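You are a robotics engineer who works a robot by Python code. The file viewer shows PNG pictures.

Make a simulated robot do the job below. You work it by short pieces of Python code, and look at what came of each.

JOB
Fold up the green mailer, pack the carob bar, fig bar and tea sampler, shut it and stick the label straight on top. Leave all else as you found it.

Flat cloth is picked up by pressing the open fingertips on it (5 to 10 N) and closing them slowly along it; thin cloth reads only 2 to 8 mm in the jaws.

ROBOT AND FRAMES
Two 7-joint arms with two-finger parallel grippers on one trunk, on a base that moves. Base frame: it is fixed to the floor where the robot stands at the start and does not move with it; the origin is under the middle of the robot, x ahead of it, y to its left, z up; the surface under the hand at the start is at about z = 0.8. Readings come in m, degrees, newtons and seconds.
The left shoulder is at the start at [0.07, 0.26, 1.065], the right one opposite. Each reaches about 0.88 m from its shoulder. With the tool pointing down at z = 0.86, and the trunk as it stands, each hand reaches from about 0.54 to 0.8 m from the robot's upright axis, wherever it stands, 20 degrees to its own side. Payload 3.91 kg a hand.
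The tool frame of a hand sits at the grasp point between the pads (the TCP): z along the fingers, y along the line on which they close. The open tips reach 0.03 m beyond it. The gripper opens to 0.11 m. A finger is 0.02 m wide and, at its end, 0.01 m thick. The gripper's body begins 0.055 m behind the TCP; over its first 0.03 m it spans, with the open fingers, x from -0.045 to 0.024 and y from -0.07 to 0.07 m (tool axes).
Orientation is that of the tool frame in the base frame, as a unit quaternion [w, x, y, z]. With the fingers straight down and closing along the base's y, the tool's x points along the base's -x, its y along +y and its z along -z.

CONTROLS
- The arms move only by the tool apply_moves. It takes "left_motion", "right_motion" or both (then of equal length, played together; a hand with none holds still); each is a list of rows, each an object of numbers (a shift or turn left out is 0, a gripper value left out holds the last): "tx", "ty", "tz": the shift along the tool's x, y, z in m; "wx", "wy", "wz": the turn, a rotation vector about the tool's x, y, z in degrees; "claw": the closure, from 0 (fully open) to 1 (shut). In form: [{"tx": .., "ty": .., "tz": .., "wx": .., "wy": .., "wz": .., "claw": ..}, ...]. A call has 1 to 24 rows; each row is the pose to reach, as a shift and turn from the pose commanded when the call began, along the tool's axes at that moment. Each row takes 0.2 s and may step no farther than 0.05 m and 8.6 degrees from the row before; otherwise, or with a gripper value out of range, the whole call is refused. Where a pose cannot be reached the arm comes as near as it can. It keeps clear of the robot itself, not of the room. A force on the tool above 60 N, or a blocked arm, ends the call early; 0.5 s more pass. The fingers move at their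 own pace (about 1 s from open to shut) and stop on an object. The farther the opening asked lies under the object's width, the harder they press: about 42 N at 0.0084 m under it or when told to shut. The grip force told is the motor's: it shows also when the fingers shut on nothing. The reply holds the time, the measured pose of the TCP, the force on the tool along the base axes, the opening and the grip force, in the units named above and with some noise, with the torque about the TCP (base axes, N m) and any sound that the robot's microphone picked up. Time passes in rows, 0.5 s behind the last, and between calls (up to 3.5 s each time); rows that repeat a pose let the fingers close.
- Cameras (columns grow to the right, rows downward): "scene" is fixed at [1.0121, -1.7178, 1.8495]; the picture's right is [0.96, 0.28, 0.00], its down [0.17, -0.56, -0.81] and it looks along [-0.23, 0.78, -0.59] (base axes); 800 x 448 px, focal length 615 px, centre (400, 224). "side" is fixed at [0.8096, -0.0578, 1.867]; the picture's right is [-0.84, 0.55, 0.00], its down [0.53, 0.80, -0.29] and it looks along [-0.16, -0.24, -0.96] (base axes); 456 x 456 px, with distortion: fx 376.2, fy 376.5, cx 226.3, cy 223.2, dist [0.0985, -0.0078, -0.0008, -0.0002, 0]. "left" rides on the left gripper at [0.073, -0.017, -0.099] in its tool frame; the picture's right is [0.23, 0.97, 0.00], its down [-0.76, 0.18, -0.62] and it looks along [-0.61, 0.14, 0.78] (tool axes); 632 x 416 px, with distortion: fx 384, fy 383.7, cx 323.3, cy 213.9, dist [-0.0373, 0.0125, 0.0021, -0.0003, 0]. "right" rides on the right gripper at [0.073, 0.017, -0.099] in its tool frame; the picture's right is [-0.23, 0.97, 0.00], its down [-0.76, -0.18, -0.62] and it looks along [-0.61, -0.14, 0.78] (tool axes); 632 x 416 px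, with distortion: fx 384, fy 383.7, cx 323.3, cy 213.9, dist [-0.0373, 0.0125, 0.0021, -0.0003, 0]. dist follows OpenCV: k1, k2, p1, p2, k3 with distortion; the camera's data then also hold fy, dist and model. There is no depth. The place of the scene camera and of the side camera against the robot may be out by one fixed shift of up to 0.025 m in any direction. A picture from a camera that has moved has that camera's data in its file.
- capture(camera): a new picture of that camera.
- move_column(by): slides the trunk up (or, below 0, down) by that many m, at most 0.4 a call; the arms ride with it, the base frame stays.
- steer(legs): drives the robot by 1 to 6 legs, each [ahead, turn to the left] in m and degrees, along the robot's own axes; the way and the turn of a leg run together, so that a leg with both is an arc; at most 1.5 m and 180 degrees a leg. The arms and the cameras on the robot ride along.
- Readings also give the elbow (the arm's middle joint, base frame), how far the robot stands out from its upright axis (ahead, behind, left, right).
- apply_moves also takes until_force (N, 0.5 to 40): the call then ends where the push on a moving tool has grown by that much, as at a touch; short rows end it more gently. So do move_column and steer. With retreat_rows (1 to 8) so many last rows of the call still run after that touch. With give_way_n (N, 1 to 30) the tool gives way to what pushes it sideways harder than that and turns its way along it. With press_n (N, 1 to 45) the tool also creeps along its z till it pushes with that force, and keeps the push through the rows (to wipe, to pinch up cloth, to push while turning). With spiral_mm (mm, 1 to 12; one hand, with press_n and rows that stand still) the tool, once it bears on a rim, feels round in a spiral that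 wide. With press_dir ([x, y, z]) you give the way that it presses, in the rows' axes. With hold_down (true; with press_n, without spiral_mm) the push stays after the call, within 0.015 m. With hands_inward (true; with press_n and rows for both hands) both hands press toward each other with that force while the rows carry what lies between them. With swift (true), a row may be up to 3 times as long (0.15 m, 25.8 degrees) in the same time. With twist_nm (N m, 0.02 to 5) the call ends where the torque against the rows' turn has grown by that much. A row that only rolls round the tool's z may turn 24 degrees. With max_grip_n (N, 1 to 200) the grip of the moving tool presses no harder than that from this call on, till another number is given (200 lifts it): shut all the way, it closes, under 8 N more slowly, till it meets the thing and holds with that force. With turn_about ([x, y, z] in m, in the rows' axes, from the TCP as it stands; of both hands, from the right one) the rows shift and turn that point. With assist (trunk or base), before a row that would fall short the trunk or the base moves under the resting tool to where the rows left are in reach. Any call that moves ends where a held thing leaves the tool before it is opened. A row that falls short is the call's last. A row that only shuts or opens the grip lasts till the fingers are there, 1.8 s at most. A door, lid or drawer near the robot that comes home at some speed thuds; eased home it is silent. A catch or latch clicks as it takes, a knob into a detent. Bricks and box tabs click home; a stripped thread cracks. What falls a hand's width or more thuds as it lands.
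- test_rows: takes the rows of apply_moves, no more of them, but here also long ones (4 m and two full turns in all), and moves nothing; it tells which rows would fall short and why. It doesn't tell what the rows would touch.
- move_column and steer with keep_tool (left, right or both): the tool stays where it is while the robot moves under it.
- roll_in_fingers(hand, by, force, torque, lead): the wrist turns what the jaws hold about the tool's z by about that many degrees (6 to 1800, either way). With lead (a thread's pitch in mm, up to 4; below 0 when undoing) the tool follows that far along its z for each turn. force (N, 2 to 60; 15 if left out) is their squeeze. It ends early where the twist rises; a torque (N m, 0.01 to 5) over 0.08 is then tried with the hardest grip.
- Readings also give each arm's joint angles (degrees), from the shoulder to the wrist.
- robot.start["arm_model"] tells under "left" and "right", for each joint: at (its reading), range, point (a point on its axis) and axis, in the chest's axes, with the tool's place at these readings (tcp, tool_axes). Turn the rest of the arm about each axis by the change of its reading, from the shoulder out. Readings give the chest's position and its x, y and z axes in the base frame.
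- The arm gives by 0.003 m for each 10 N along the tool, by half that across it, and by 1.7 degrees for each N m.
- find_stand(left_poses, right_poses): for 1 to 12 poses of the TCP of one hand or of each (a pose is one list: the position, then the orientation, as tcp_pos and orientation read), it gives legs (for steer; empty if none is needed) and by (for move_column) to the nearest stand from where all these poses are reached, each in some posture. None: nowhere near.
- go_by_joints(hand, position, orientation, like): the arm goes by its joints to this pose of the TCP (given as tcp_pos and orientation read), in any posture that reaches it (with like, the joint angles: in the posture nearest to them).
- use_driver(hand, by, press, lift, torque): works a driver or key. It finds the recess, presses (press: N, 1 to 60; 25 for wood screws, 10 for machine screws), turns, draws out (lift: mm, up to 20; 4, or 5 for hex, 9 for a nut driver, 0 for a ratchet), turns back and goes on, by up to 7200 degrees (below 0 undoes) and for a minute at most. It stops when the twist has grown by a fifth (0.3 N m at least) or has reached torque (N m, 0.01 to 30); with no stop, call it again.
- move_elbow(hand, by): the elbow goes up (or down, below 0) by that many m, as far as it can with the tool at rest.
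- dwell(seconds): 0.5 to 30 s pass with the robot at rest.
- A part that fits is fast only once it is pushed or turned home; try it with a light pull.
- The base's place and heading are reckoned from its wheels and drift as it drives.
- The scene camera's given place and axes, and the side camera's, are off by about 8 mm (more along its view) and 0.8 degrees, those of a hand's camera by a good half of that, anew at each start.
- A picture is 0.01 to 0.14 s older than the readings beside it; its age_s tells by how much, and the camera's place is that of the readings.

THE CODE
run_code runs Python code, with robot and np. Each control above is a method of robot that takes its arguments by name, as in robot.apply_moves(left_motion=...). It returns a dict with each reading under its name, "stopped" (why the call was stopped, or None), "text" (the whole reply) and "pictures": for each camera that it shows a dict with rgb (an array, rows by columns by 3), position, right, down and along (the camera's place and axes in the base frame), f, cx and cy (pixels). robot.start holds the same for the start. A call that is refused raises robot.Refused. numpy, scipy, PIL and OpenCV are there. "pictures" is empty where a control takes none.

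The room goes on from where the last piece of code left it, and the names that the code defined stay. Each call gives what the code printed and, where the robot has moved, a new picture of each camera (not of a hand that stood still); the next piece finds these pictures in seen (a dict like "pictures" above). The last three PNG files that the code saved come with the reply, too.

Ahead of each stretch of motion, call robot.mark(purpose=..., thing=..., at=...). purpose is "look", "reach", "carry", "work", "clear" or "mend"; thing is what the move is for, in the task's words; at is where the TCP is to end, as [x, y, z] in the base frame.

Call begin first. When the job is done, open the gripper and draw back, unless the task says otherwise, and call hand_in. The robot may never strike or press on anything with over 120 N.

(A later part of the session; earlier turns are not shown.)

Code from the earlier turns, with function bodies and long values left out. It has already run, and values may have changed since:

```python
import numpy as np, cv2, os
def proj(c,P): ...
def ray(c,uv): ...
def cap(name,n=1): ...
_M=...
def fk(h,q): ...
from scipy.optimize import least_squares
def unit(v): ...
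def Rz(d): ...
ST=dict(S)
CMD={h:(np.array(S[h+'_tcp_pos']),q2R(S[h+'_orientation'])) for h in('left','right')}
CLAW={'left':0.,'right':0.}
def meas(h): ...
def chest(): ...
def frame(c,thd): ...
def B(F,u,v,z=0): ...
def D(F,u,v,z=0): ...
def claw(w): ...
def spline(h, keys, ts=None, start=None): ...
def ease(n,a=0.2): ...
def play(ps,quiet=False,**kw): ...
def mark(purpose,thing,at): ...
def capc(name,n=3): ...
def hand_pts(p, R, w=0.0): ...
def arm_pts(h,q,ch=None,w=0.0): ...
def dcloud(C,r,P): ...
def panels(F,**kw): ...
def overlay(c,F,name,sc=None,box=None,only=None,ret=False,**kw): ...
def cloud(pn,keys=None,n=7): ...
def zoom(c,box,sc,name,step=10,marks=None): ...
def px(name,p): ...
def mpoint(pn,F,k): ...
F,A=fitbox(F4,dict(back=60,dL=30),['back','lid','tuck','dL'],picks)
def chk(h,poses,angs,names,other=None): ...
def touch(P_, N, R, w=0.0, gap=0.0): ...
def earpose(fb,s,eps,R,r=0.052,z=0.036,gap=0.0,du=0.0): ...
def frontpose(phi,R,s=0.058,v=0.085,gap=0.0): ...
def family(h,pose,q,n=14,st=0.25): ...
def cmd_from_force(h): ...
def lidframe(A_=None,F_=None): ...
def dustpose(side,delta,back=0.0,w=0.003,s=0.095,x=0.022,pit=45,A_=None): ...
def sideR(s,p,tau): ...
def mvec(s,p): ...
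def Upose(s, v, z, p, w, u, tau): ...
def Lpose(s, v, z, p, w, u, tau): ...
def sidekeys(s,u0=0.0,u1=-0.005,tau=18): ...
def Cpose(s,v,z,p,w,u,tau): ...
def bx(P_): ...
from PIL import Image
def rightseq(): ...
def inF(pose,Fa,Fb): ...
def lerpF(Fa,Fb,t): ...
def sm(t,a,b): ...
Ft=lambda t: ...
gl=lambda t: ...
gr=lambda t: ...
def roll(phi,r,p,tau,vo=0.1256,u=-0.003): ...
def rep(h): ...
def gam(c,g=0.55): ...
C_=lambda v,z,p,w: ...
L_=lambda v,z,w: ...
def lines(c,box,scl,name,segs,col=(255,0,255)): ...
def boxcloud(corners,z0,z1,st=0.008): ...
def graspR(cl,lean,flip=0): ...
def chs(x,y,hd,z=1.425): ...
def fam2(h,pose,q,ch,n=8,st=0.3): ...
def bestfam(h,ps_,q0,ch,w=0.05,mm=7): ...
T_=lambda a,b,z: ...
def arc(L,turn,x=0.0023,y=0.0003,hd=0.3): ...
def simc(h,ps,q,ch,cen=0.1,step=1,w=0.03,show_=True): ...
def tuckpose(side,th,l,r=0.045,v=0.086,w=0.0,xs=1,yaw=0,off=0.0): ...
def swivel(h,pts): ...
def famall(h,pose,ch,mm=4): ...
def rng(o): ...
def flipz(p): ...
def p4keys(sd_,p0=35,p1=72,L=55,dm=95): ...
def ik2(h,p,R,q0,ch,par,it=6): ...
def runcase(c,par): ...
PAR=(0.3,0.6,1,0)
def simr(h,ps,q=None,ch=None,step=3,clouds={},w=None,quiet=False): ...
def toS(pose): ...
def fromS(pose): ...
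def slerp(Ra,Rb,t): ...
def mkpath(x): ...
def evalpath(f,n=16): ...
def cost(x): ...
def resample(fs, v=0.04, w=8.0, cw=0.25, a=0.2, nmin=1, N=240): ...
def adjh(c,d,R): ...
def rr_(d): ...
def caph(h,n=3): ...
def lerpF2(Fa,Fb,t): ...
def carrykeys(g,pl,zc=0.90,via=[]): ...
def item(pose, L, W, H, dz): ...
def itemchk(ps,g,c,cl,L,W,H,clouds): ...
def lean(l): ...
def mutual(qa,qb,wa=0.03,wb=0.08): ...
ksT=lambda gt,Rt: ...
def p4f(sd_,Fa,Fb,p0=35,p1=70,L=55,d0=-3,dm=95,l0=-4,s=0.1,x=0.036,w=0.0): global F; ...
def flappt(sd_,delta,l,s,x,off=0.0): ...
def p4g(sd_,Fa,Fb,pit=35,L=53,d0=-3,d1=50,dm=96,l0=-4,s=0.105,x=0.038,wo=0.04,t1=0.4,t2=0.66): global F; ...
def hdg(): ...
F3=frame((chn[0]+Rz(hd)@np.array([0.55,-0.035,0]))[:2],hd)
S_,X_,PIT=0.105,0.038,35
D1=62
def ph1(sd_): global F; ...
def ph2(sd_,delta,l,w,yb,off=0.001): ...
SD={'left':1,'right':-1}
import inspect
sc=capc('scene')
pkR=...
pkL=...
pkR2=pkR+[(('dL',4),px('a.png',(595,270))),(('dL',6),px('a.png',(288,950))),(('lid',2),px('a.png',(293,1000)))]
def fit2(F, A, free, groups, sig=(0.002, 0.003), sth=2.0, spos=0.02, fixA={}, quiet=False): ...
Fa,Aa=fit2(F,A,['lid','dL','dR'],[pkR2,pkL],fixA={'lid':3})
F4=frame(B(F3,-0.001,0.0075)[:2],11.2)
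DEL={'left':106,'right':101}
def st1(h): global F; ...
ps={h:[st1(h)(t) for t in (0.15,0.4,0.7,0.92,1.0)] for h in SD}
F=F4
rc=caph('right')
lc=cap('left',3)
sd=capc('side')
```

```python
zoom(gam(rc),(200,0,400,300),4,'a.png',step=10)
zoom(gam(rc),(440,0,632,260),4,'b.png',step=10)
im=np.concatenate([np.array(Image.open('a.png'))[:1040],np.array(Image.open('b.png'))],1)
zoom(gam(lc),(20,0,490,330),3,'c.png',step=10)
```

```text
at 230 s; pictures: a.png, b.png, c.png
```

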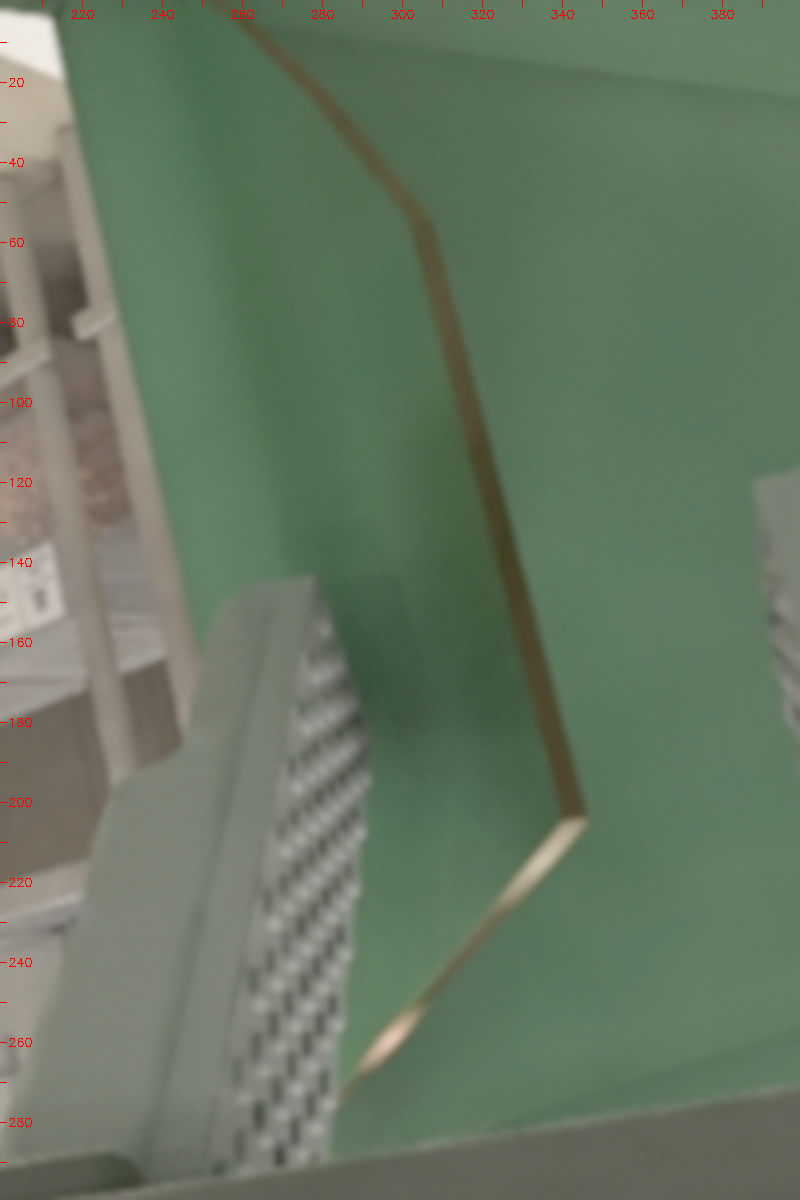

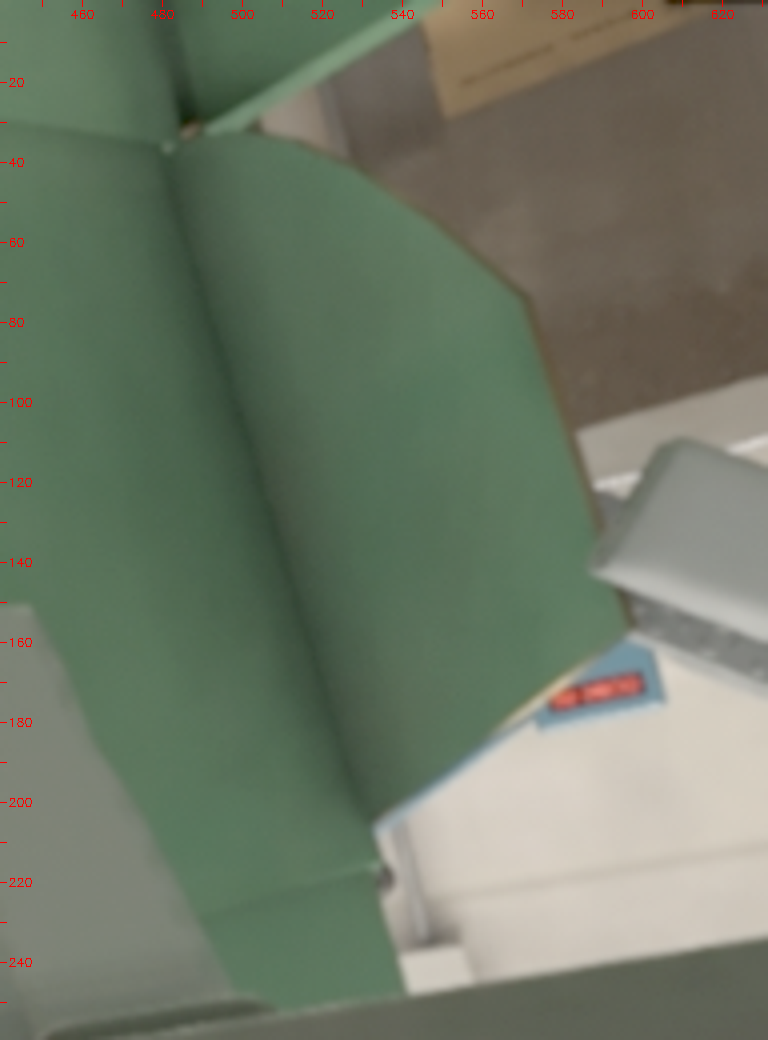

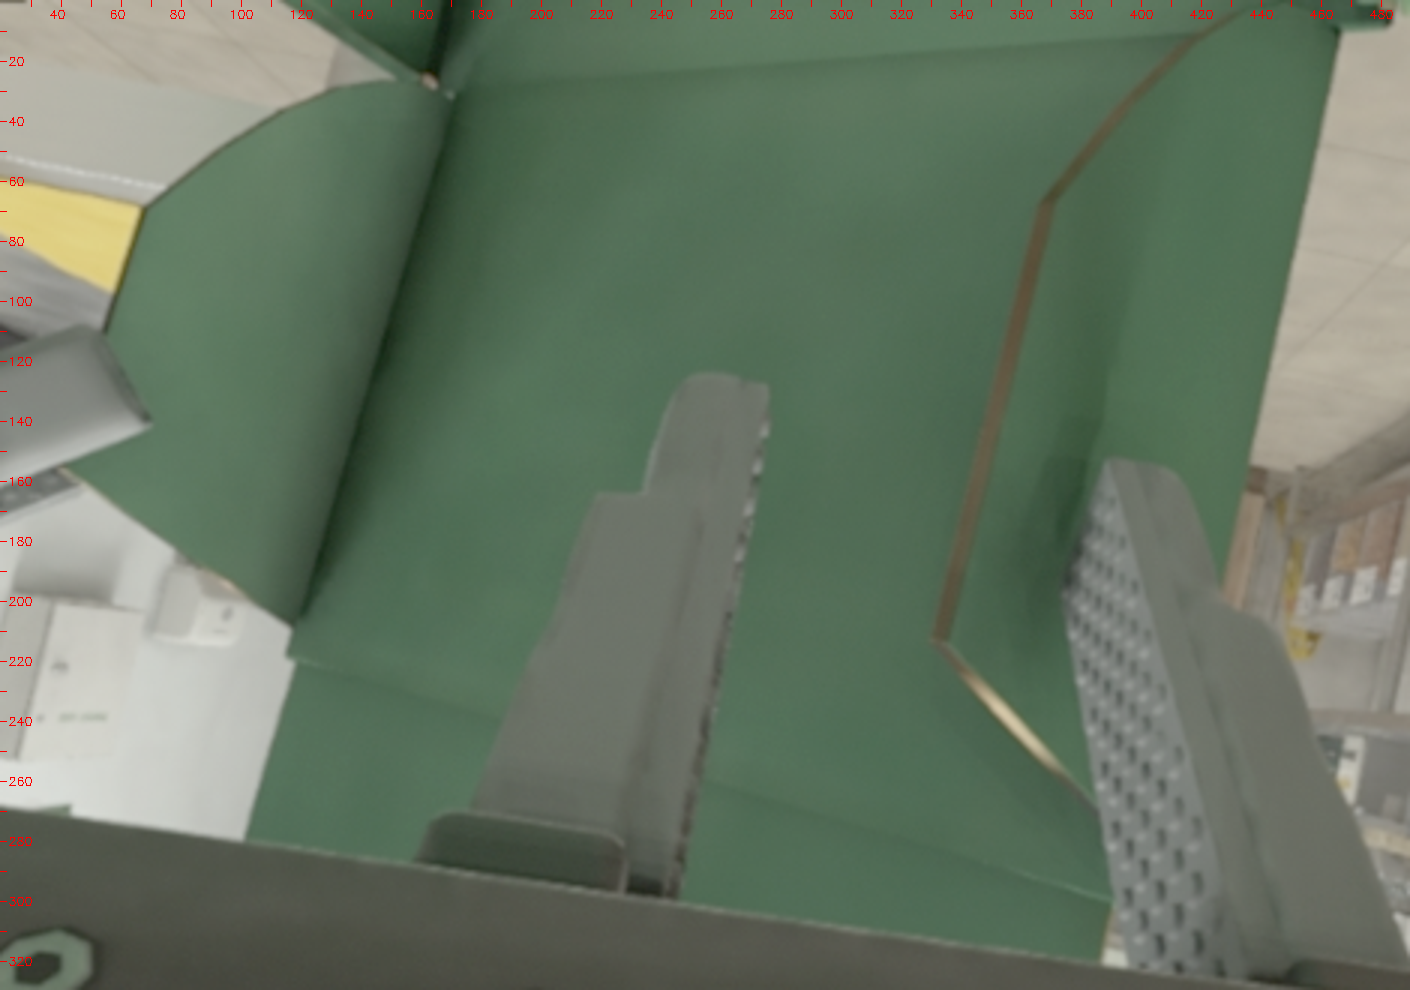

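```python
pkR=[(('dR',4),px('a.png',(420,222))),(('dR',5),px('a.png',(575,820))),(('lid',3),px('b.png',(168,146))),(('dL',4),px('b.png',(526,297))),(('dL',5),px('b.png',(634,630))),(('dL',6),px('b.png',(375,825))),(('lid',2),px('b.png',(380,868)))]
pkL=[(('dL',4),px('c.png',(1046,203))),(('dL',5),px('c.png',(940,641))),(('tuck',7),px('c.png',(1112,903))),(('dR',4),px('c.png',(145,207))),(('dR',6),px('c.png',(293,626))),(('lid',1),px('c.png',(288,657))),(('lid',0),px('c.png',(450,95)))]
Fa,Aa=fit2(F,A,['lid','dL','dR'],[pkR,pkL])
def contact(h,F_,A_,w=None):
    # where the outer fingertip's upper inner corner lies in the lid frame: s, x(along the normal), v
    p,R=meas(h);w=ST[h+'_opening'] if w is None else w;o,es_,ev_,en=lidframe(A_,F_);out=[]
    ys=np.sign(R[:,1]@(SD[h]*ev_))
    for dx in(-0.009,0.009):
        P_=p+0.03*R[:,2]+dx*R[:,0]+ys*w/2*R[:,1]-o;out.append([P_@es_,P_@en,P_@ev_])
    return np.array(out).round(4)
for h in SD: print(h,contact(h,Fa,Aa))
print('lam',Aa['lid']+Aa['back']-90)
```

```text
dC(box) [-0.0013  0.0062  0.    ] th 9.1 {'lid': 5.3, 'dL': 105.4, 'dR': 94.2} off [ 0.0007 -0.0011 -0.0032 -0.0018  0.0034 -0.0003] res [-0.4  1.4  0.5  0.4 -2.8 -2.1  0.5  0.8  0.5 -1.3 -0.6 -0.4  0.7 -2.6  0.2  3.3 -0.5 -0.8  1.3 -0.6 -0.2  1.5 -0.9  0.4 -2.  -1.   3.  -0.5]
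left [[0.1101 0.0478 0.1019]
 [0.0969 0.0584 0.1081]]
right [[ 0.1073  0.0369 -0.1117]
 [ 0.094   0.0469 -0.1186]]
lam 3.835682543587282
at 230 s; pictures: none, as the robot has not moved
```

```python
F=frame(Fa[0][:2],9.6);A=dict(Aa);LAM=A['lid']+A['back']-90
def corner(h,p,R,w=0.04):
    ys=np.sign(R[:,1]@D(F,0,SD[h],0));return p+0.03*R[:,2]-0.009*R[:,0]+ys*w/2*R[:,1]
def leanpath(h,l0,l1,dyb=0,ds=0,dx=0,dv=0):
    p0,R0=CMD[h];o,es_,ev_,en=lidframe(lean(l0));c0=corner(h,p0,R0)-o;co=np.array([c0@es_,c0@en,c0@ev_]);print(h,'cmd contact',co.round(4))
    def f(t):
        o,es_,ev_,en=lidframe(lean(l0+(l1-l0)*t));R=Rz(-SD[h]*dyb*t)@R0
        P_=o+(co[0]+ds*t)*es_+(co[1]+dx*t)*en+(co[2]-SD[h]*dv*t)*ev_
        return (P_-corner(h,np.zeros(3),R),R,claw(0.04))
    return f
fs={'left':leanpath('left',LAM,18,1.5,-0.001,-0.002,0.0005),'right':leanpath('right',LAM,18,1.5,-0.001,0,0.0005)}
ps={h:[fs[h](t) for t in ease(5,0.3)] for h in SD}
for h in SD: simr(h,ps[h],quiet=True)
mark('work','lid of the green mailer',ps['right'][-1][0])
r=play(ps)
A['lid']=18+90-A['back']
rep('left');rep('right')
rc=caph('right');lc=cap('left',3);sd=capc('side')
overlay(gam(rc),F,'a.png',box=(0,0,632,416),sc=2,**A)
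overlay(gam(lc),F,'b.png',box=(0,0,632,416),sc=2,**A)
overlay(sd,F,'c.png',**A)
```

```text
left cmd contact [0.1085 0.0442 0.0996]
right cmd contact [ 0.1081  0.0389 -0.113 ]
left min {'card': 0.508, 'table': 0.155, 'err': 0.0}
right min {'card': 0.128, 'table': 0.156, 'err': 0.0}
t 232.1 stopped: None
left joints allow a turn about the tool's z of: [270.0, -140.0] | right joints allow a turn about the tool's z of: [110.0, -260.0]
left tip [0.7564 0.1379 0.9627] err [-1.1  1.9  2.7] 0.2 F [-0.4, -0.9, -0.1] T [0.0, -0.01, 0.01] open 0.0398 0.0 q [45, 37, -77, 110, -19, -41, 73] elb [0.4436, 0.4778, 1.1602]
right tip [ 0.792  -0.0463  0.9591] err [ 0.5  2.3 -1.6] 0.4 F [0.5, -0.1, 0.4] T [0.01, 0.02, 0.02] open 0.0398 0.1 q [46, 44, -81, 111, -15, -36, 72] elb [0.6202, -0.4706, 1.1834]
left tipbox [-0.0091  0.0887  0.1597] F [-0.5 -0.8 -0.1] w 0.0398 0.0
right tipbox [-0.0047 -0.0989  0.1561] F [ 0.5 -0.2  0.4] w 0.0398 0.1
at 232 s; pictures: scene, right, left, side, a.png, b.png, c.png
```

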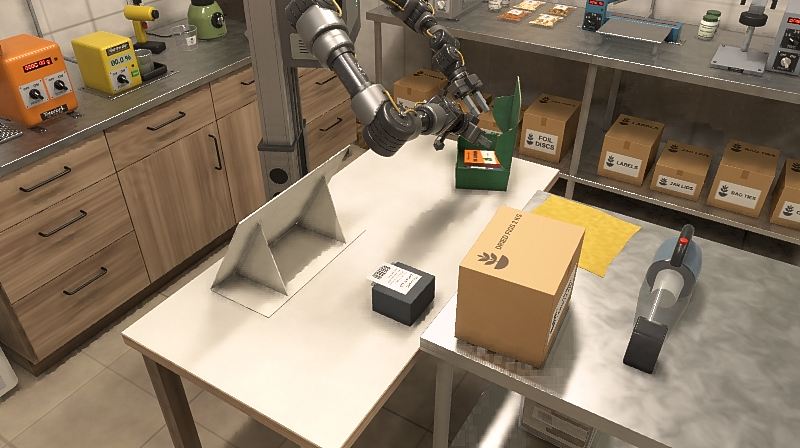

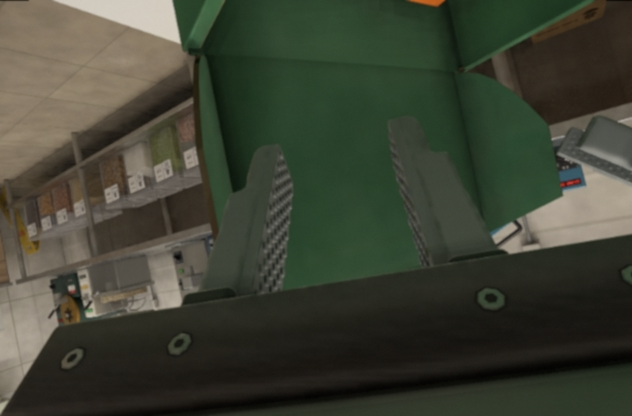

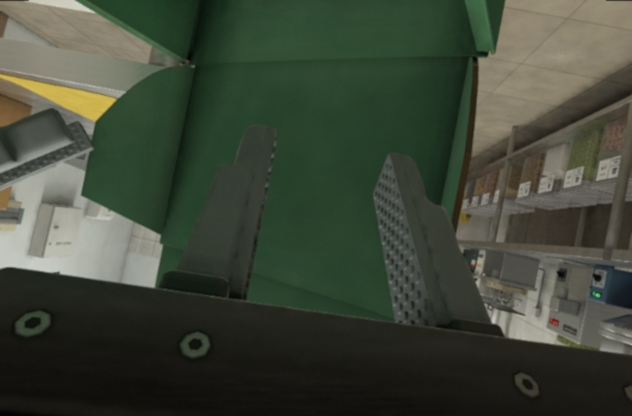

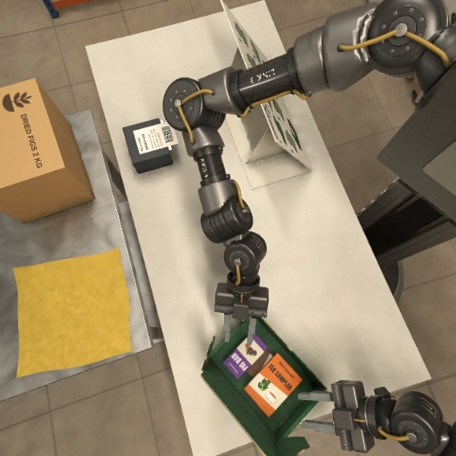

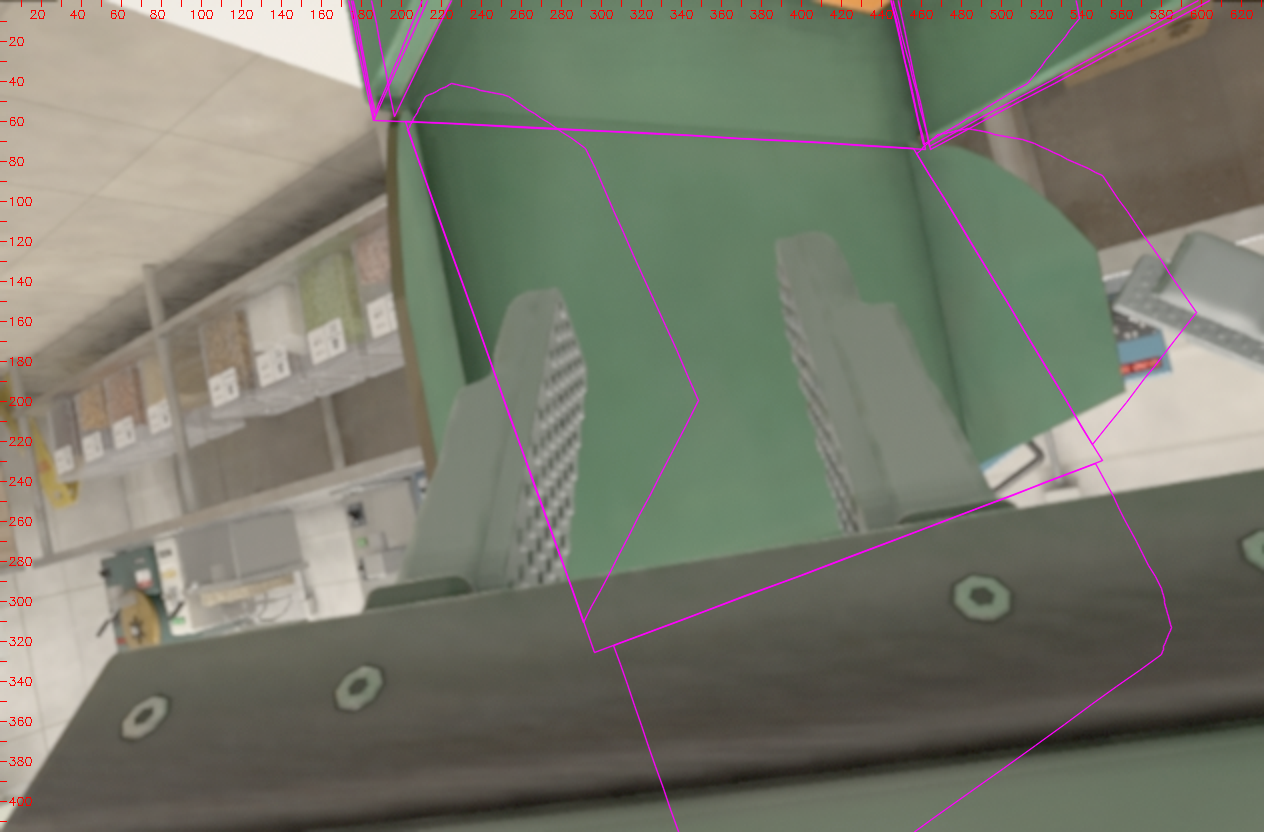

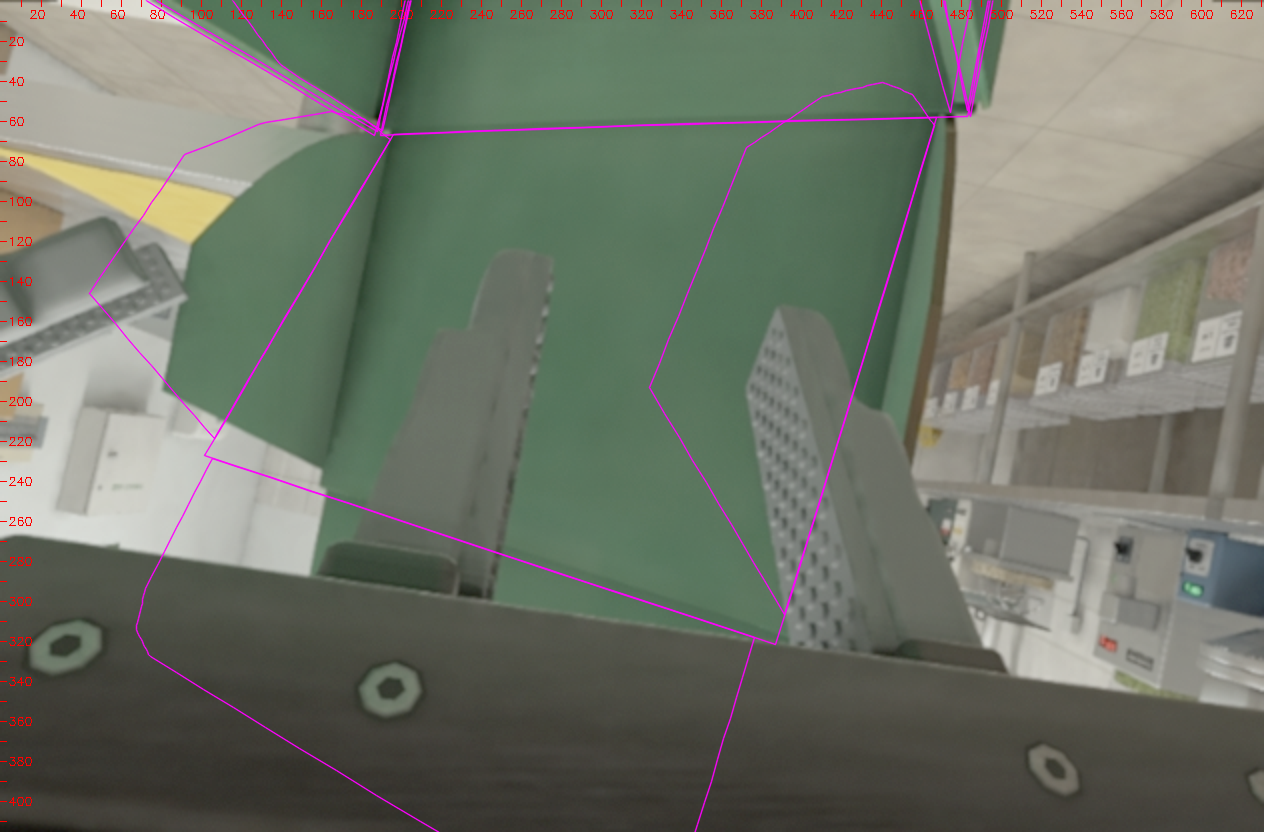

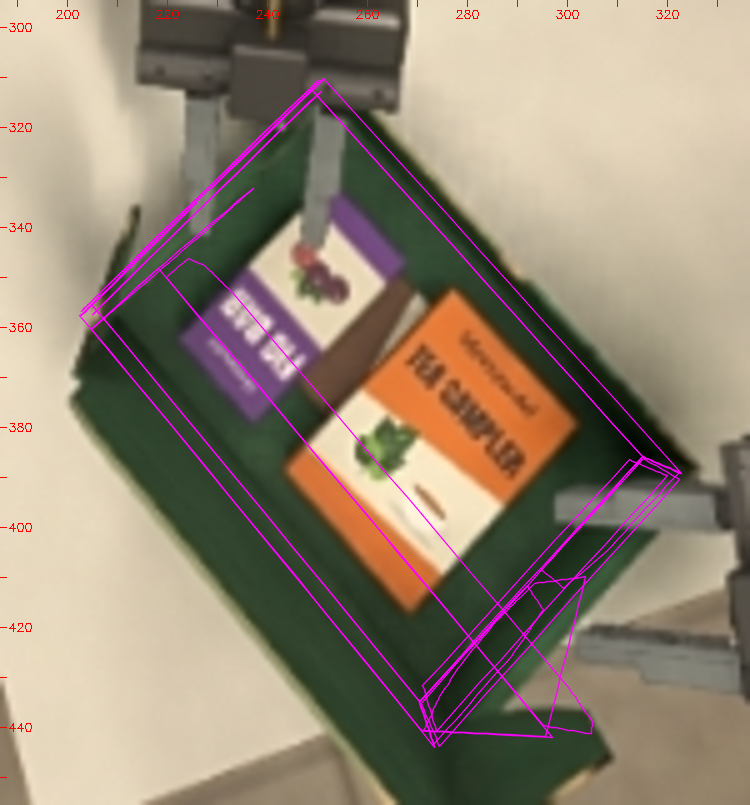

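```python
zoom(gam(rc),(160,20,300,260),4,'a.png',step=10)
zoom(gam(rc),(420,30,600,260),4,'b.png',step=10)
zoom(gam(lc),(60,30,510,290),3,'c.png',step=10)
```

```text
at 232 s; pictures: a.png, b.png, c.png
```

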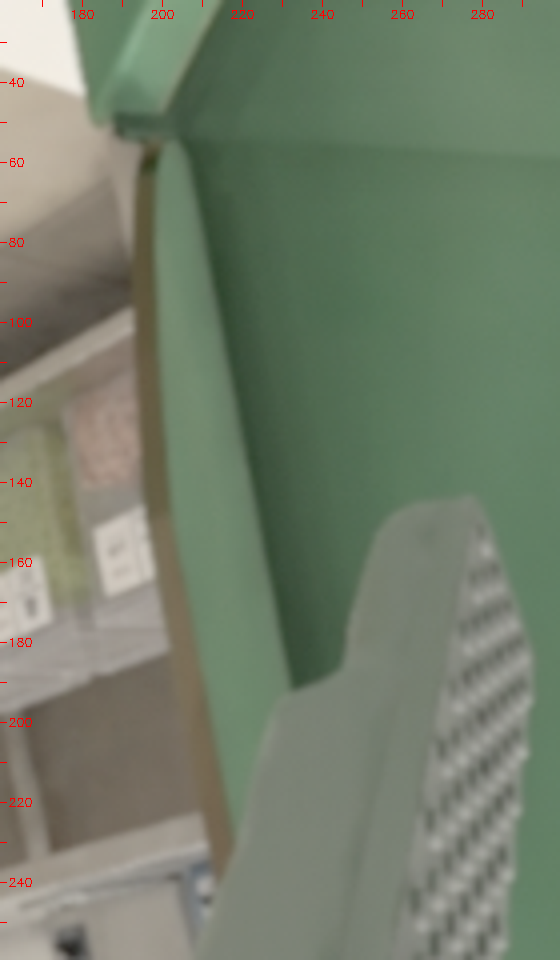

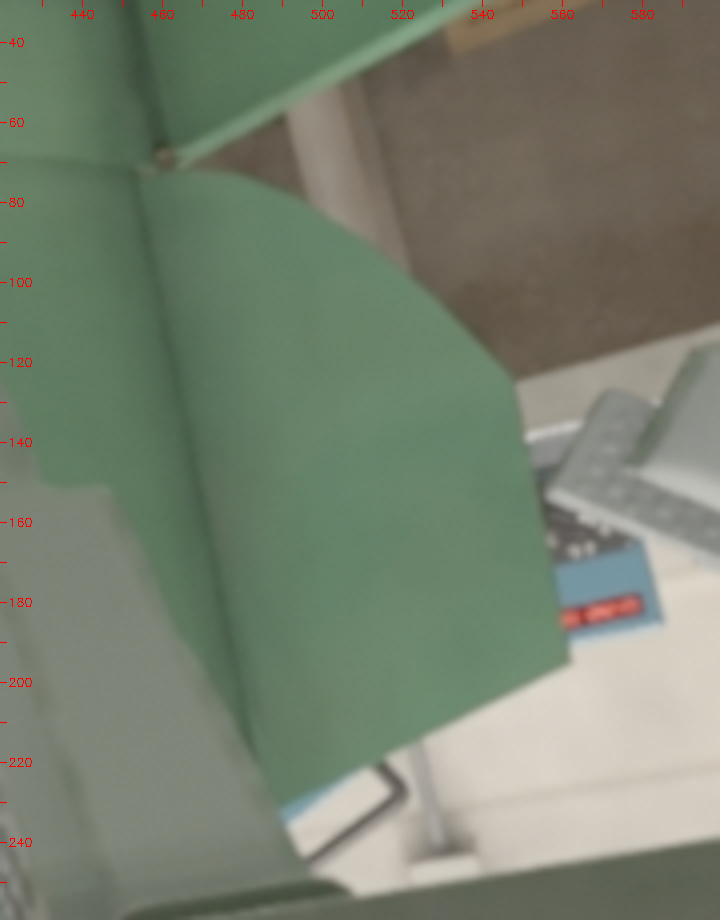

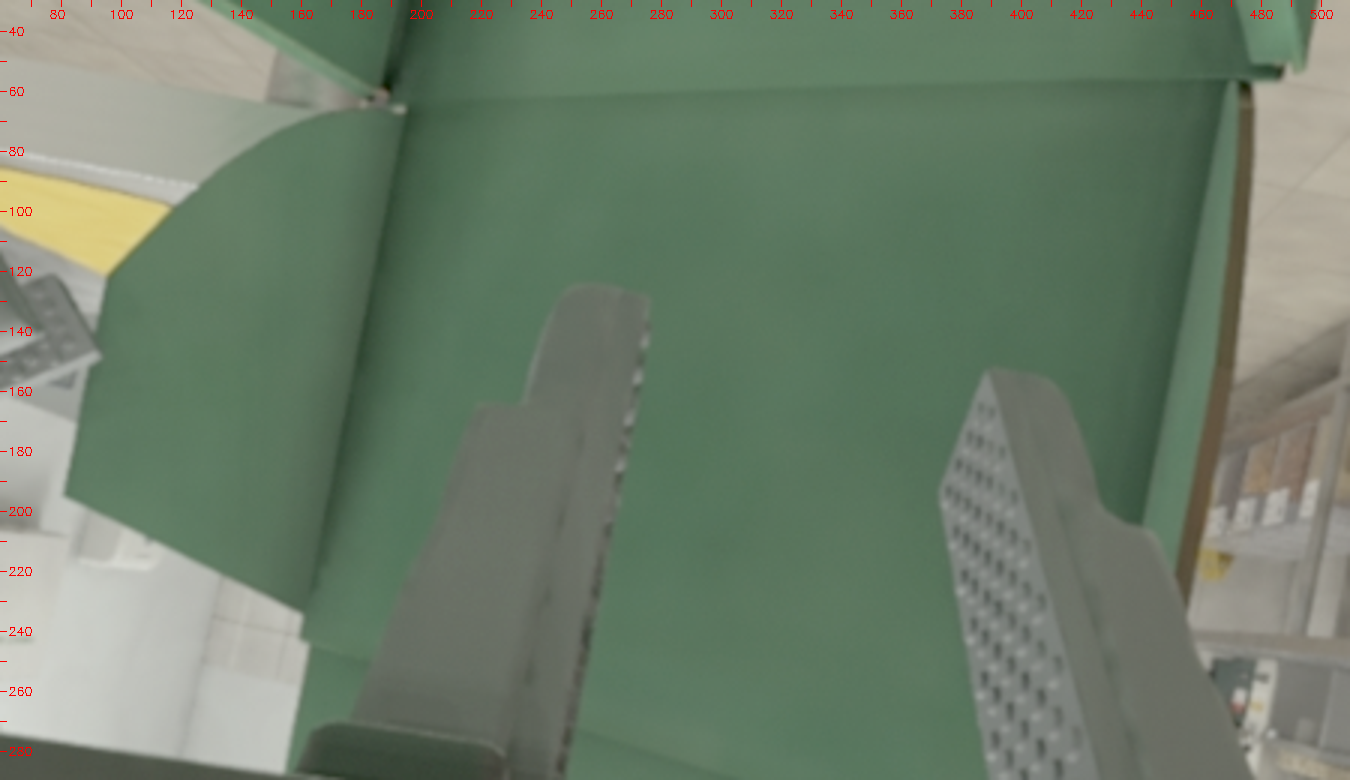

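```python
pkR=[(('dR',4),px('a.png',(160,520))),(('edge','dR',4,5),px('a.png',(222,850))),(('lid',0),px('a.png',(178,138))),(('lid',3),px('b.png',(138,171))),(('dL',4),px('b.png',(514,380))),(('dL',5),px('b.png',(571,661)))]
pkL=[(('dL',4),px('c.png',(1222,370))),(('edge','dL',4,5),px('c.png',(1186,570))),(('lid',3),px('c.png',(1232,81))),(('dR',4),px('c.png',(107,275))),(('dR',5),px('c.png',(66,495))),(('dR',6),px('c.png',(303,612))),(('lid',1),px('c.png',(302,638))),(('lid',0),px('c.png',(405,107)))]
A.update(lid=0,dL=62,dR=62)
Fa,Aa=fit2(F,A,['lid','dL','dR'],[pkR,pkL])
F=Fa;A=dict(Aa)
for pit in (55,70):
  for h in SD:
    sd_=SD[h];d0=A['dL'] if sd_>0 else A['dR'];l0=A['lid']+A['back']-90
    g=dustpose(sd_,d0,s=0.105,x=0.03,pit=pit,w=0.03)
    f=spline(h,[g]);ps_=[f(t) for t in np.linspace(0.1,1,10)]
    ps_+=[dustpose(sd_,d,s=0.105,x=0.03,pit=pit,w=0) for d in np.linspace(d0,92,6)[1:]]
    ps_+=[dustpose(sd_,92,s=0.105,x=0.03,pit=pit,w=0,A_=lean(l)) for l in np.linspace(l0,45,11)[1:]]
    print(pit,h);simr(h,ps_,step=4)
```

```text
dC(box) [0.0021 0.0029 0.    ] th 9.1 {'lid': -0.5, 'dL': 72.4, 'dR': 61.3} off [ 0.0009  0.0006 -0.0051 -0.0023 -0.0013 -0.001 ] res [-0.   2.7  0.3 -0.2 -0.2 -1.1 -2.1  0.3  0.4  0.4 -1.   0.3  0.7 -0.5  0.3  0.3  0.1  1.3 -1.1 -1.1  0.6 -0.3 -0.7 -0.9  1.7 -0.4]
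55 left
   left 0 [ 46.  36. -77. 108. -22. -43.  77.] 0.0000 [0.45 0.47 1.16] card 0.511 table 0.157
   left 4 [ 53.  31. -74. 104. -42. -47.  96.] 0.0000 [0.49 0.46 1.18] card 0.527 table 0.167
   left 8 [ 58.  26. -71.  97. -61. -47. 114.] 0.0000 [0.53 0.43 1.2 ] card 0.547 table 0.178
   left 12 [ 61.  19. -72.  92. -74. -54. 136.] 0.0000 [0.56 0.39 1.21] card 0.538 table 0.181
   left 16 [ 60.  18. -79.  98. -73. -69. 151.] 0.0000 [0.55 0.38 1.2 ] card 0.490 table 0.174
   left 20 [  74.   14. -125.  105.  -27.  -86.  151.] 0.0000 [0.59 0.37 1.26] card 0.449 table 0.132
   left 24 [  70.   -1. -147.   95.  -22. -104.  171.] 0.0047 [0.6  0.28 1.23] card 0.425 table 0.056
left min {'card': 0.425, 'table': 0.056, 'err': 0.005}
55 right
   right 0 [ 48.  44. -81. 111. -19. -37.  77.] 0.0000 [ 0.63 -0.47  1.19] card 0.135 table 0.158
   right 4 [ 56.  40. -80. 107. -36. -39.  93.] 0.0000 [ 0.66 -0.44  1.21] card 0.164 table 0.168
   right 8 [ 62.  36. -79. 101. -52. -38. 107.] 0.0000 [ 0.68 -0.41  1.23] card 0.182 table 0.178
   right 12 [ 65.  27. -79.  99. -69. -50. 138.] 0.0000 [ 0.7  -0.35  1.24] card 0.191 table 0.181
   right 16 [ 65.  21. -87. 102. -80. -66. 168.] 0.0000 [ 0.7  -0.31  1.23] card 0.191 table 0.174
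   right 20 [  66.   18. -111.  106.  -57.  -91.  170.] 0.0000 [ 0.7  -0.3   1.22] card 0.192 table 0.132
   right 24 [  68.    5. -143.   97.  -27. -108.  172.] 0.0018 [ 0.7  -0.22  1.21] card 0.207 table 0.054
right min {'card': 0.135, 'table': 0.054, 'err': 0.002}
70 left
   left 0 [ 48.  35. -77. 108. -26. -43.  80.] 0.0000 [0.46 0.47 1.16] card 0.512 table 0.157
   left 4 [ 58.  28. -74. 100. -57. -42. 108.] 0.0000 [0.52 0.44 1.2 ] card 0.531 table 0.167
   left 8 [ 68.  20. -76.  85. -75. -34. 123.] 0.0000 [0.57 0.4  1.25] card 0.556 table 0.179
   left 12 [ 72.  14. -81.  79. -79. -32. 140.] 0.0000 [0.59 0.37 1.27] card 0.550 table 0.182
   left 16 [ 72.  15. -88.  91. -77. -43. 159.] 0.0000 [0.59 0.37 1.27] card 0.515 table 0.175
   left 20 [ 67.  17. -99. 103. -67. -71. 165.] 0.0000 [0.57 0.38 1.23] card 0.465 table 0.155
   left 24 [  72.    7. -133.  102.  -35.  -91.  169.] 0.0000 [0.6  0.33 1.24] card 0.437 table 0.094
left min {'card': 0.437, 'table': 0.094, 'err': 0.0}
70 right
   right 0 [ 50.  43. -81. 111. -22. -37.  79.] 0.0000 [ 0.63 -0.46  1.19] card 0.140 table 0.158
   right 4 [ 61.  37. -80. 104. -50. -36. 103.] 0.0000 [ 0.68 -0.42  1.23] card 0.178 table 0.167
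   right 8 [ 71.  28. -82.  91. -68. -27. 116.] 0.0000 [ 0.71 -0.36  1.27] card 0.212 table 0.178
   right 12 [ 75.  21. -86.  87. -75. -29. 142.] 0.0000 [ 0.72 -0.31  1.29] card 0.226 table 0.181
   right 16 [ 75.  19. -94.  96. -76. -42. 167.] 0.0000 [ 0.73 -0.3   1.28] card 0.227 table 0.175
   right 20 [ 57.  21. -84. 106. -81. -77. 168.] 0.0000 [ 0.68 -0.32  1.18] card 0.159 table 0.155
   right 24 [  68.   14. -126.  105.  -43.  -96.  171.] 0.0000 [ 0.7  -0.27  1.22] card 0.199 table 0.094
right min {'card': 0.14, 'table': 0.094, 'err': 0.01}
at 232 s; pictures: none, as the robot has not moved
```

```python
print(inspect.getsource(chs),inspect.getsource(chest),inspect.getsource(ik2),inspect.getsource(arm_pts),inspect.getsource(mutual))
print([ (j['range']) for j in robot.start['arm_model']['left']['joints']] if 'joints' in robot.start['arm_model']['left'] else robot.start['arm_model']['left'].keys())
print(fk('left',np.array(ST['left_joint angles']),chest()))
print({k:v for k,v in ST.items() if 'base' in k or 'chest' in k})
```

```text
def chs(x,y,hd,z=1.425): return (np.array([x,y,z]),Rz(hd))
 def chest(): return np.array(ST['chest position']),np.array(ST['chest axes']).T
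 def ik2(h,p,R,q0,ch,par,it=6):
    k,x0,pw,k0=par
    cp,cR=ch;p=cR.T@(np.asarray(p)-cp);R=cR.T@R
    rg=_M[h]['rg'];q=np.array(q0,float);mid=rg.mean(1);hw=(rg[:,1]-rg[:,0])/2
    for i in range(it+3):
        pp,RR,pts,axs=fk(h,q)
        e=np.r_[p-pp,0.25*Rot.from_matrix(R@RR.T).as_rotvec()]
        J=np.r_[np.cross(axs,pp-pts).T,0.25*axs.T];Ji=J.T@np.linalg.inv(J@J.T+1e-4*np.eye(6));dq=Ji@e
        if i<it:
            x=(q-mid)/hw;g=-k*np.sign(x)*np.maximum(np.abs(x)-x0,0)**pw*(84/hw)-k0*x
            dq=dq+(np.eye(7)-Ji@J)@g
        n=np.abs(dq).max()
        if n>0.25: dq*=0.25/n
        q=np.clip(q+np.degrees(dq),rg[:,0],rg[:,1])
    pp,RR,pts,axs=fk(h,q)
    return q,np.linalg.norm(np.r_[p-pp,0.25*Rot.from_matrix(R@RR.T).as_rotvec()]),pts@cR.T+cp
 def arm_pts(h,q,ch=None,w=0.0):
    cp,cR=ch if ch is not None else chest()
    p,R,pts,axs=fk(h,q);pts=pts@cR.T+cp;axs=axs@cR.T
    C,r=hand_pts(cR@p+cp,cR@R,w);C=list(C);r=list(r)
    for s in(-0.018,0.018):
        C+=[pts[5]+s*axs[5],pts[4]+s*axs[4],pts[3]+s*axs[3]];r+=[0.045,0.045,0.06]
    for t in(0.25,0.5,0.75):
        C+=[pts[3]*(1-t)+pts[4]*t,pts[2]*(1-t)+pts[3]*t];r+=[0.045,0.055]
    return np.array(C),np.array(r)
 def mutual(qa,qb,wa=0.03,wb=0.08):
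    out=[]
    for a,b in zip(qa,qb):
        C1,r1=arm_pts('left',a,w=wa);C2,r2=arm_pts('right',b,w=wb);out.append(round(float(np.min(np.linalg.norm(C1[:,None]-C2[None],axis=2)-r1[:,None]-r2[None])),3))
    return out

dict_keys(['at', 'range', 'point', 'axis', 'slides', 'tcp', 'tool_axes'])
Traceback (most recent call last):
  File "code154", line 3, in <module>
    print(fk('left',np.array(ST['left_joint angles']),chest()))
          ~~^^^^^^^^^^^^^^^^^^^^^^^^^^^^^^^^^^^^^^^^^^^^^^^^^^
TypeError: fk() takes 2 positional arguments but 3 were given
at 232 s; pictures: none, as the robot has not moved
```

```python
print(_M['left']['rg'].T,_M['right']['rg'].T)
ch0=chest();print(ch0[0])
def scanG(pit,ch,lmax=48,dl=92):
    out={}
    for h in SD:
        sd_=SD[h];d0=A['dL'] if sd_>0 else A['dR'];l0=A['lid']+A['back']-90
        g=dustpose(sd_,d0,s=0.11,x=0.04,pit=pit,w=0.03)
        f=spline(h,[g]);ps_=[f(t) for t in np.linspace(0.0,1,12)]
        ps_+=[dustpose(sd_,d,s=0.11,x=0.04,pit=pit,w=0) for d in np.linspace(d0,dl,6)[1:]]
        ls=np.linspace(l0,lmax,11)[1:]
        ps_+=[dustpose(sd_,dl,s=0.11,x=0.04,pit=pit,w=0,A_=lean(l)) for l in ls]
        q=np.array(ST[h+'_joint angles']);Q=[];E=[]
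        for x_ in ps_:
            q,e,pts=ik2(h,x_[0],x_[1],q,ch,PAR,it=2);Q.append(q);E.append(e)
        print('  ',h,'err %.3f'%max(E),Q[11].round(0),Q[16].round(0),Q[-3].round(0),Q[-1].round(0),'elb',pts[3].round(2))
for pit in (75,80):
  for dz in (-0.1,0,0.05):
    for dx in (0,-0.06):
        print(pit,dz,dx);scanG(pit,(ch0[0]+ch0[1]@np.array([dx,0,dz]),ch0[1]))
```

```text
[[ -66.  -23. -147.    2.  -84. -115. -172.]
 [ 170.  147.  147.  144.   84.  115.  172.]] [[ -66.  -23. -147.    2.  -84. -115. -172.]
 [ 170.  147.  147.  144.   84.  115.  172.]]
[ 0.239  -0.0358  1.3802]
75 -0.1 0
   left err 0.192 [ 95.  17. -99.  87. -74.  -5. 141.] [  99.   11. -106.   86.  -73.   -3.  166.] [  85.    3. -117.  118.  -84.  -67.  172.] [  46.   20.  -74.  117.  -78. -101.  153.] elb [0.5  0.39 1.03]
   right err 0.290 [  95.   25. -100.   93.  -72.   -4.  132.] [  99.   16. -107.   92.  -73.   -4.  170.] [  89.    1. -126.  123.  -84.  -64.  172.] [  73.    0. -123.  120.  -84.  -81.  172.] elb [ 0.7  -0.18  1.15]
75 -0.1 -0.06
   left err 0.031 [ 92.  11. -94.  66. -76.  -4. 125.] [  95.    6. -101.   65.  -76.   -2.  149.] [ 71.  16. -91. 106. -84. -72. 172.] [  72.   17. -106.  108.  -61.  -86.  167.] elb [0.52 0.37 1.16]
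   right err 0.063 [ 93.  19. -97.  73. -73.  -1. 118.] [  96.   12. -103.   73.  -75.   -3.  155.] [ 72.  16. -93. 109. -84. -73. 172.] [ 59.  22. -87. 110. -77. -93. 166.] elb [ 0.63 -0.34  1.09]
75 0 0
   left err 0.012 [ 77.  16. -87.  79. -76. -21. 129.] [ 81.  11. -96.  78. -75. -18. 155.] [  66.   16. -110.  106.  -54.  -82.  164.] [  70.    8. -131.  103.  -39.  -91.  170.] elb [0.59 0.33 1.23]
   right err 0.039 [ 79.  24. -91.  85. -71. -16. 122.] [ 83.  16. -99.  84. -75. -18. 161.] [ 58.  21. -98. 108. -66. -87. 168.] [  65.   14. -123.  105.  -48.  -96.  172.] elb [ 0.7  -0.28  1.21]
75 0 -0.06
   left err 0.000 [ 76.  10. -82.  57. -75. -19. 112.] [ 78.   5. -87.  55. -75. -20. 136.] [  69.   19. -114.   99.  -25.  -72.  137.] [  75.    9. -140.   96.    1.  -80.  139.] elb [0.54 0.33 1.26]
   right err 0.000 [ 79.  18. -89.  66. -70. -12. 108.] [ 81.  12. -93.  64. -74. -17. 145.] [  70.   21. -113.  101.  -36.  -75.  150.] [  74.   12. -137.   99.  -14.  -84.  152.] elb [ 0.66 -0.27  1.26]
75 0.05 0
   left err 0.011 [ 67.  15. -78.  72. -75. -29. 119.] [ 71.  10. -86.  71. -76. -29. 145.] [  68.   14. -128.  100.  -16.  -79.  143.] [  70.    3. -147.   95.   -1.  -87.  151.] elb [0.6  0.3  1.27]
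   right err 0.000 [ 70.  23. -86.  79. -70. -22. 114.] [ 74.  16. -92.  78. -74. -26. 153.] [  68.   17. -125.  103.  -29.  -82.  156.] [  68.    7. -143.   98.  -17.  -91.  163.] elb [ 0.7  -0.23  1.27]
75 0.05 -0.06
   left err 0.000 [ 69.   8. -75.  50. -71. -26. 103.] [ 70.   4. -77.  47. -73. -30. 124.] [  63.   18. -118.   91.   -1.  -69.  118.] [  66.    8. -143.   86.   25.  -76.  119.] elb [0.52 0.32 1.26]
   right err 0.000 [ 72.  17. -84.  59. -67. -17. 101.] [ 72.  10. -86.  57. -72. -25. 136.] [  66.   20. -121.   94.   -8.  -73.  130.] [  69.    9. -145.   89.   14.  -81.  133.] elb [ 0.64 -0.26  1.27]
80 -0.1 0
   left err 0.182 [  96.   14. -101.   81.  -75.    2.  138.] [  99.    9. -108.   81.  -73.    4.  162.] [  85.    7. -113.  118.  -84.  -61.  172.] [  71.    4. -108.  116.  -84.  -79.  172.] elb [0.6  0.3  1.15]
   right err 0.290 [  97.   21. -102.   87.  -73.    2.  130.] [ 100.   15. -108.   87.  -73.    3.  167.] [  89.    6. -120.  123.  -84.  -59.  172.] [  84.   -6. -133.  122.  -84.  -72.  172.] elb [ 0.71 -0.14  1.22]
80 -0.1 -0.06
   left err 0.031 [ 93.   7. -98.  57. -78.   3. 121.] [  95.    3. -104.   56.  -77.    5.  144.] [ 78.  16. -98. 106. -81. -62. 172.] [ 68.  18. -95. 108. -72. -81. 168.] elb [0.51 0.38 1.14]
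   right err 0.063 [  95.   15. -101.   66.  -75.    5.  115.] [  97.   10. -105.   66.  -76.    5.  151.] [ 77.  17. -97. 109. -84. -63. 172.] [ 51.  21. -71. 110. -84. -90. 160.] elb [ 0.61 -0.34  1.06]
80 0 0
   left err 0.013 [ 79.  13. -90.  72. -78. -14. 127.] [ 83.   9. -98.  72. -75. -11. 152.] [  65.   17. -103.  106.  -65.  -76.  168.] [  70.   11. -126.  105.  -40.  -86.  166.] elb [0.59 0.35 1.23]
   right err 0.040 [ 81.  21. -94.  80. -74. -10. 121.] [  84.   15. -100.   79.  -74.  -11.  158.] [ 54.  22. -87. 108. -78. -83. 169.] [  64.   17. -117.  107.  -52.  -91.  171.] elb [ 0.7  -0.29  1.21]
80 0 -0.06
   left err 0.000 [ 79.   5. -85.  46. -77. -13. 109.] [ 80.   1. -90.  45. -77. -12. 132.] [  68.   19. -105.   98.  -39.  -68.  143.] [  73.   14. -130.   97.   -7.  -76.  137.] elb [0.53 0.36 1.25]
   right err 0.000 [ 81.  14. -92.  57. -73.  -6. 106.] [ 82.   9. -95.  56. -75.  -9. 141.] [  69.   21. -106.  100.  -48.  -70.  155.] [  73.   16. -129.  100.  -20.  -80.  150.] elb [ 0.66 -0.3   1.25]
80 0.05 0
   left err 0.000 [ 70.  12. -82.  65. -77. -23. 118.] [ 73.   8. -89.  64. -76. -20. 143.] [  65.   17. -117.  101.  -28.  -75.  144.] [  70.    7. -142.   97.   -5.  -83.  147.] elb [0.59 0.33 1.28]
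   right err 0.000 [ 73.  20. -89.  73. -72. -16. 114.] [ 76.  14. -94.  72. -74. -18. 151.] [  65.   20. -116.  103.  -38.  -77.  156.] [  68.   10. -138.  100.  -19.  -86.  159.] elb [ 0.7  -0.25  1.27]
80 0.05 -0.06
   left err 0.000 [ 72.   3. -79.  37. -73. -20.  99.] [ 73.  -1. -79.  35. -74. -23. 119.] [  61.   20. -108.   91.  -15.  -67.  121.] [  65.   13. -133.   88.   15.  -72.  119.] elb [0.51 0.35 1.25]
   right err 0.000 [ 74.  12. -88.  50. -71. -11.  99.] [ 75.   7. -89.  48. -73. -16. 133.] [  63.   22. -111.   94.  -22.  -69.  133.] [  68.   14. -136.   91.    6.  -76.  132.] elb [ 0.64 -0.29  1.27]
at 232 s; pictures: none, as the robot has not moved
```

```python
F=frame(B(Fa,-0.001,-0.001)[:2],9.3);F5=F
PG,SG,XG=78,0.111,0.041
ch1=(ch0[0]+np.array([0,0,0.045]),ch0[1])
D0={'left':A['dL'],'right':A['dR']};L0=A['lid']+A['back']-90
def appG(h,start):
    sd_=SD[h]
    g=dustpose(sd_,D0[h],s=SG,x=XG,pit=PG,w=0.032)
    k1=dustpose(sd_,D0[h],s=SG+0.022,x=XG+0.042,pit=PG-14,w=0.036)
    return spline(h,[k1,g],start=start)
fs={h:appG(h,(CMD[h][0]+np.array([0,0,0.045]),CMD[h][1],CLAW[h])) for h in SD}
ps=resample(fs,v=0.03,w=7.5)
pn=panels(F,**A)
for h in SD:
    simr(h,ps[h],ch=ch1,step=3)
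    for k in ps[h]:
        C,r_=hand_pts(k[0],k[1],0.11*(1-k[2]));print('   ',bx(k[0]+0.03*k[1][:,2]).round(3),{n:round(dcloud(C,r_,cloud(pn,[n])),3) for n in ('dL' if h=='left' else 'dR','lid','tuck')})
```

```text
left 0 [ 46.  36. -77. 110. -22. -44.  77.] 0.0000 [0.45 0.48 1.2 ] card 0.510 table 0.203
   left 3 [ 56.  30. -73. 106. -65. -49. 121.] 0.0000 [0.51 0.45 1.24] card 0.534 table 0.212
   left 6 [ 67.  16. -77.  77. -79. -30. 123.] 0.0000 [0.58 0.38 1.29] card 0.560 table 0.194
   left 7 [ 69.  13. -79.  69. -78. -26. 120.] 0.0000 [0.59 0.36 1.3 ] card 0.565 table 0.188
left min {'card': 0.51, 'table': 0.188, 'err': 0.0}
    [-0.009  0.092  0.205] {'dL': 0.022, 'lid': 0.078, 'tuck': 0.081}
    [-0.005  0.109  0.209] {'dL': 0.018, 'lid': 0.079, 'tuck': 0.082}
    [-0.002  0.122  0.211] {'dL': 0.022, 'lid': 0.082, 'tuck': 0.085}
    [0.002 0.133 0.211] {'dL': 0.026, 'lid': 0.084, 'tuck': 0.087}
    [0.007 0.138 0.21 ] {'dL': 0.028, 'lid': 0.082, 'tuck': 0.084}
    [0.018 0.136 0.205] {'dL': 0.018, 'lid': 0.071, 'tuck': 0.072}
    [0.039 0.129 0.192] {'dL': 0.013, 'lid': 0.048, 'tuck': 0.036}
    [0.048 0.125 0.186] {'dL': 0.011, 'lid': 0.039, 'tuck': 0.021}
   right 0 [ 48.  45. -81. 113. -19. -38.  77.] 0.0000 [ 0.62 -0.47  1.24] card 0.162 table 0.203
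   right 3 [ 61.  40. -81. 110. -54. -40. 112.] 0.0000 [ 0.67 -0.44  1.28] card 0.221 table 0.211
   right 6 [ 71.  25. -86.  83. -72. -22. 116.] 0.0000 [ 0.72 -0.34  1.31] card 0.255 table 0.193
   right 7 [ 72.  22. -87.  77. -72. -19. 115.] 0.0000 [ 0.72 -0.32  1.32] card 0.261 table 0.188
right min {'card': 0.162, 'table': 0.188, 'err': 0.0}
    [-0.007 -0.111  0.205] {'dR': 0.02, 'lid': 0.077, 'tuck': 0.081}
    [-0.006 -0.128  0.209] {'dR': 0.022, 'lid': 0.083, 'tuck': 0.087}
    [-0.002 -0.139  0.211] {'dR': 0.026, 'lid': 0.086, 'tuck': 0.09}
    [ 0.004 -0.147  0.211] {'dR': 0.027, 'lid': 0.086, 'tuck': 0.09}
    [ 0.013 -0.152  0.21 ] {'dR': 0.027, 'lid': 0.082, 'tuck': 0.085}
    [ 0.026 -0.15   0.203] {'dR': 0.015, 'lid': 0.068, 'tuck': 0.07}
    [ 0.043 -0.138  0.191] {'dR': 0.012, 'lid': 0.047, 'tuck': 0.036}
    [ 0.051 -0.133  0.186] {'dR': 0.011, 'lid': 0.039, 'tuck': 0.022}
at 232 s; pictures: none, as the robot has not moved
```

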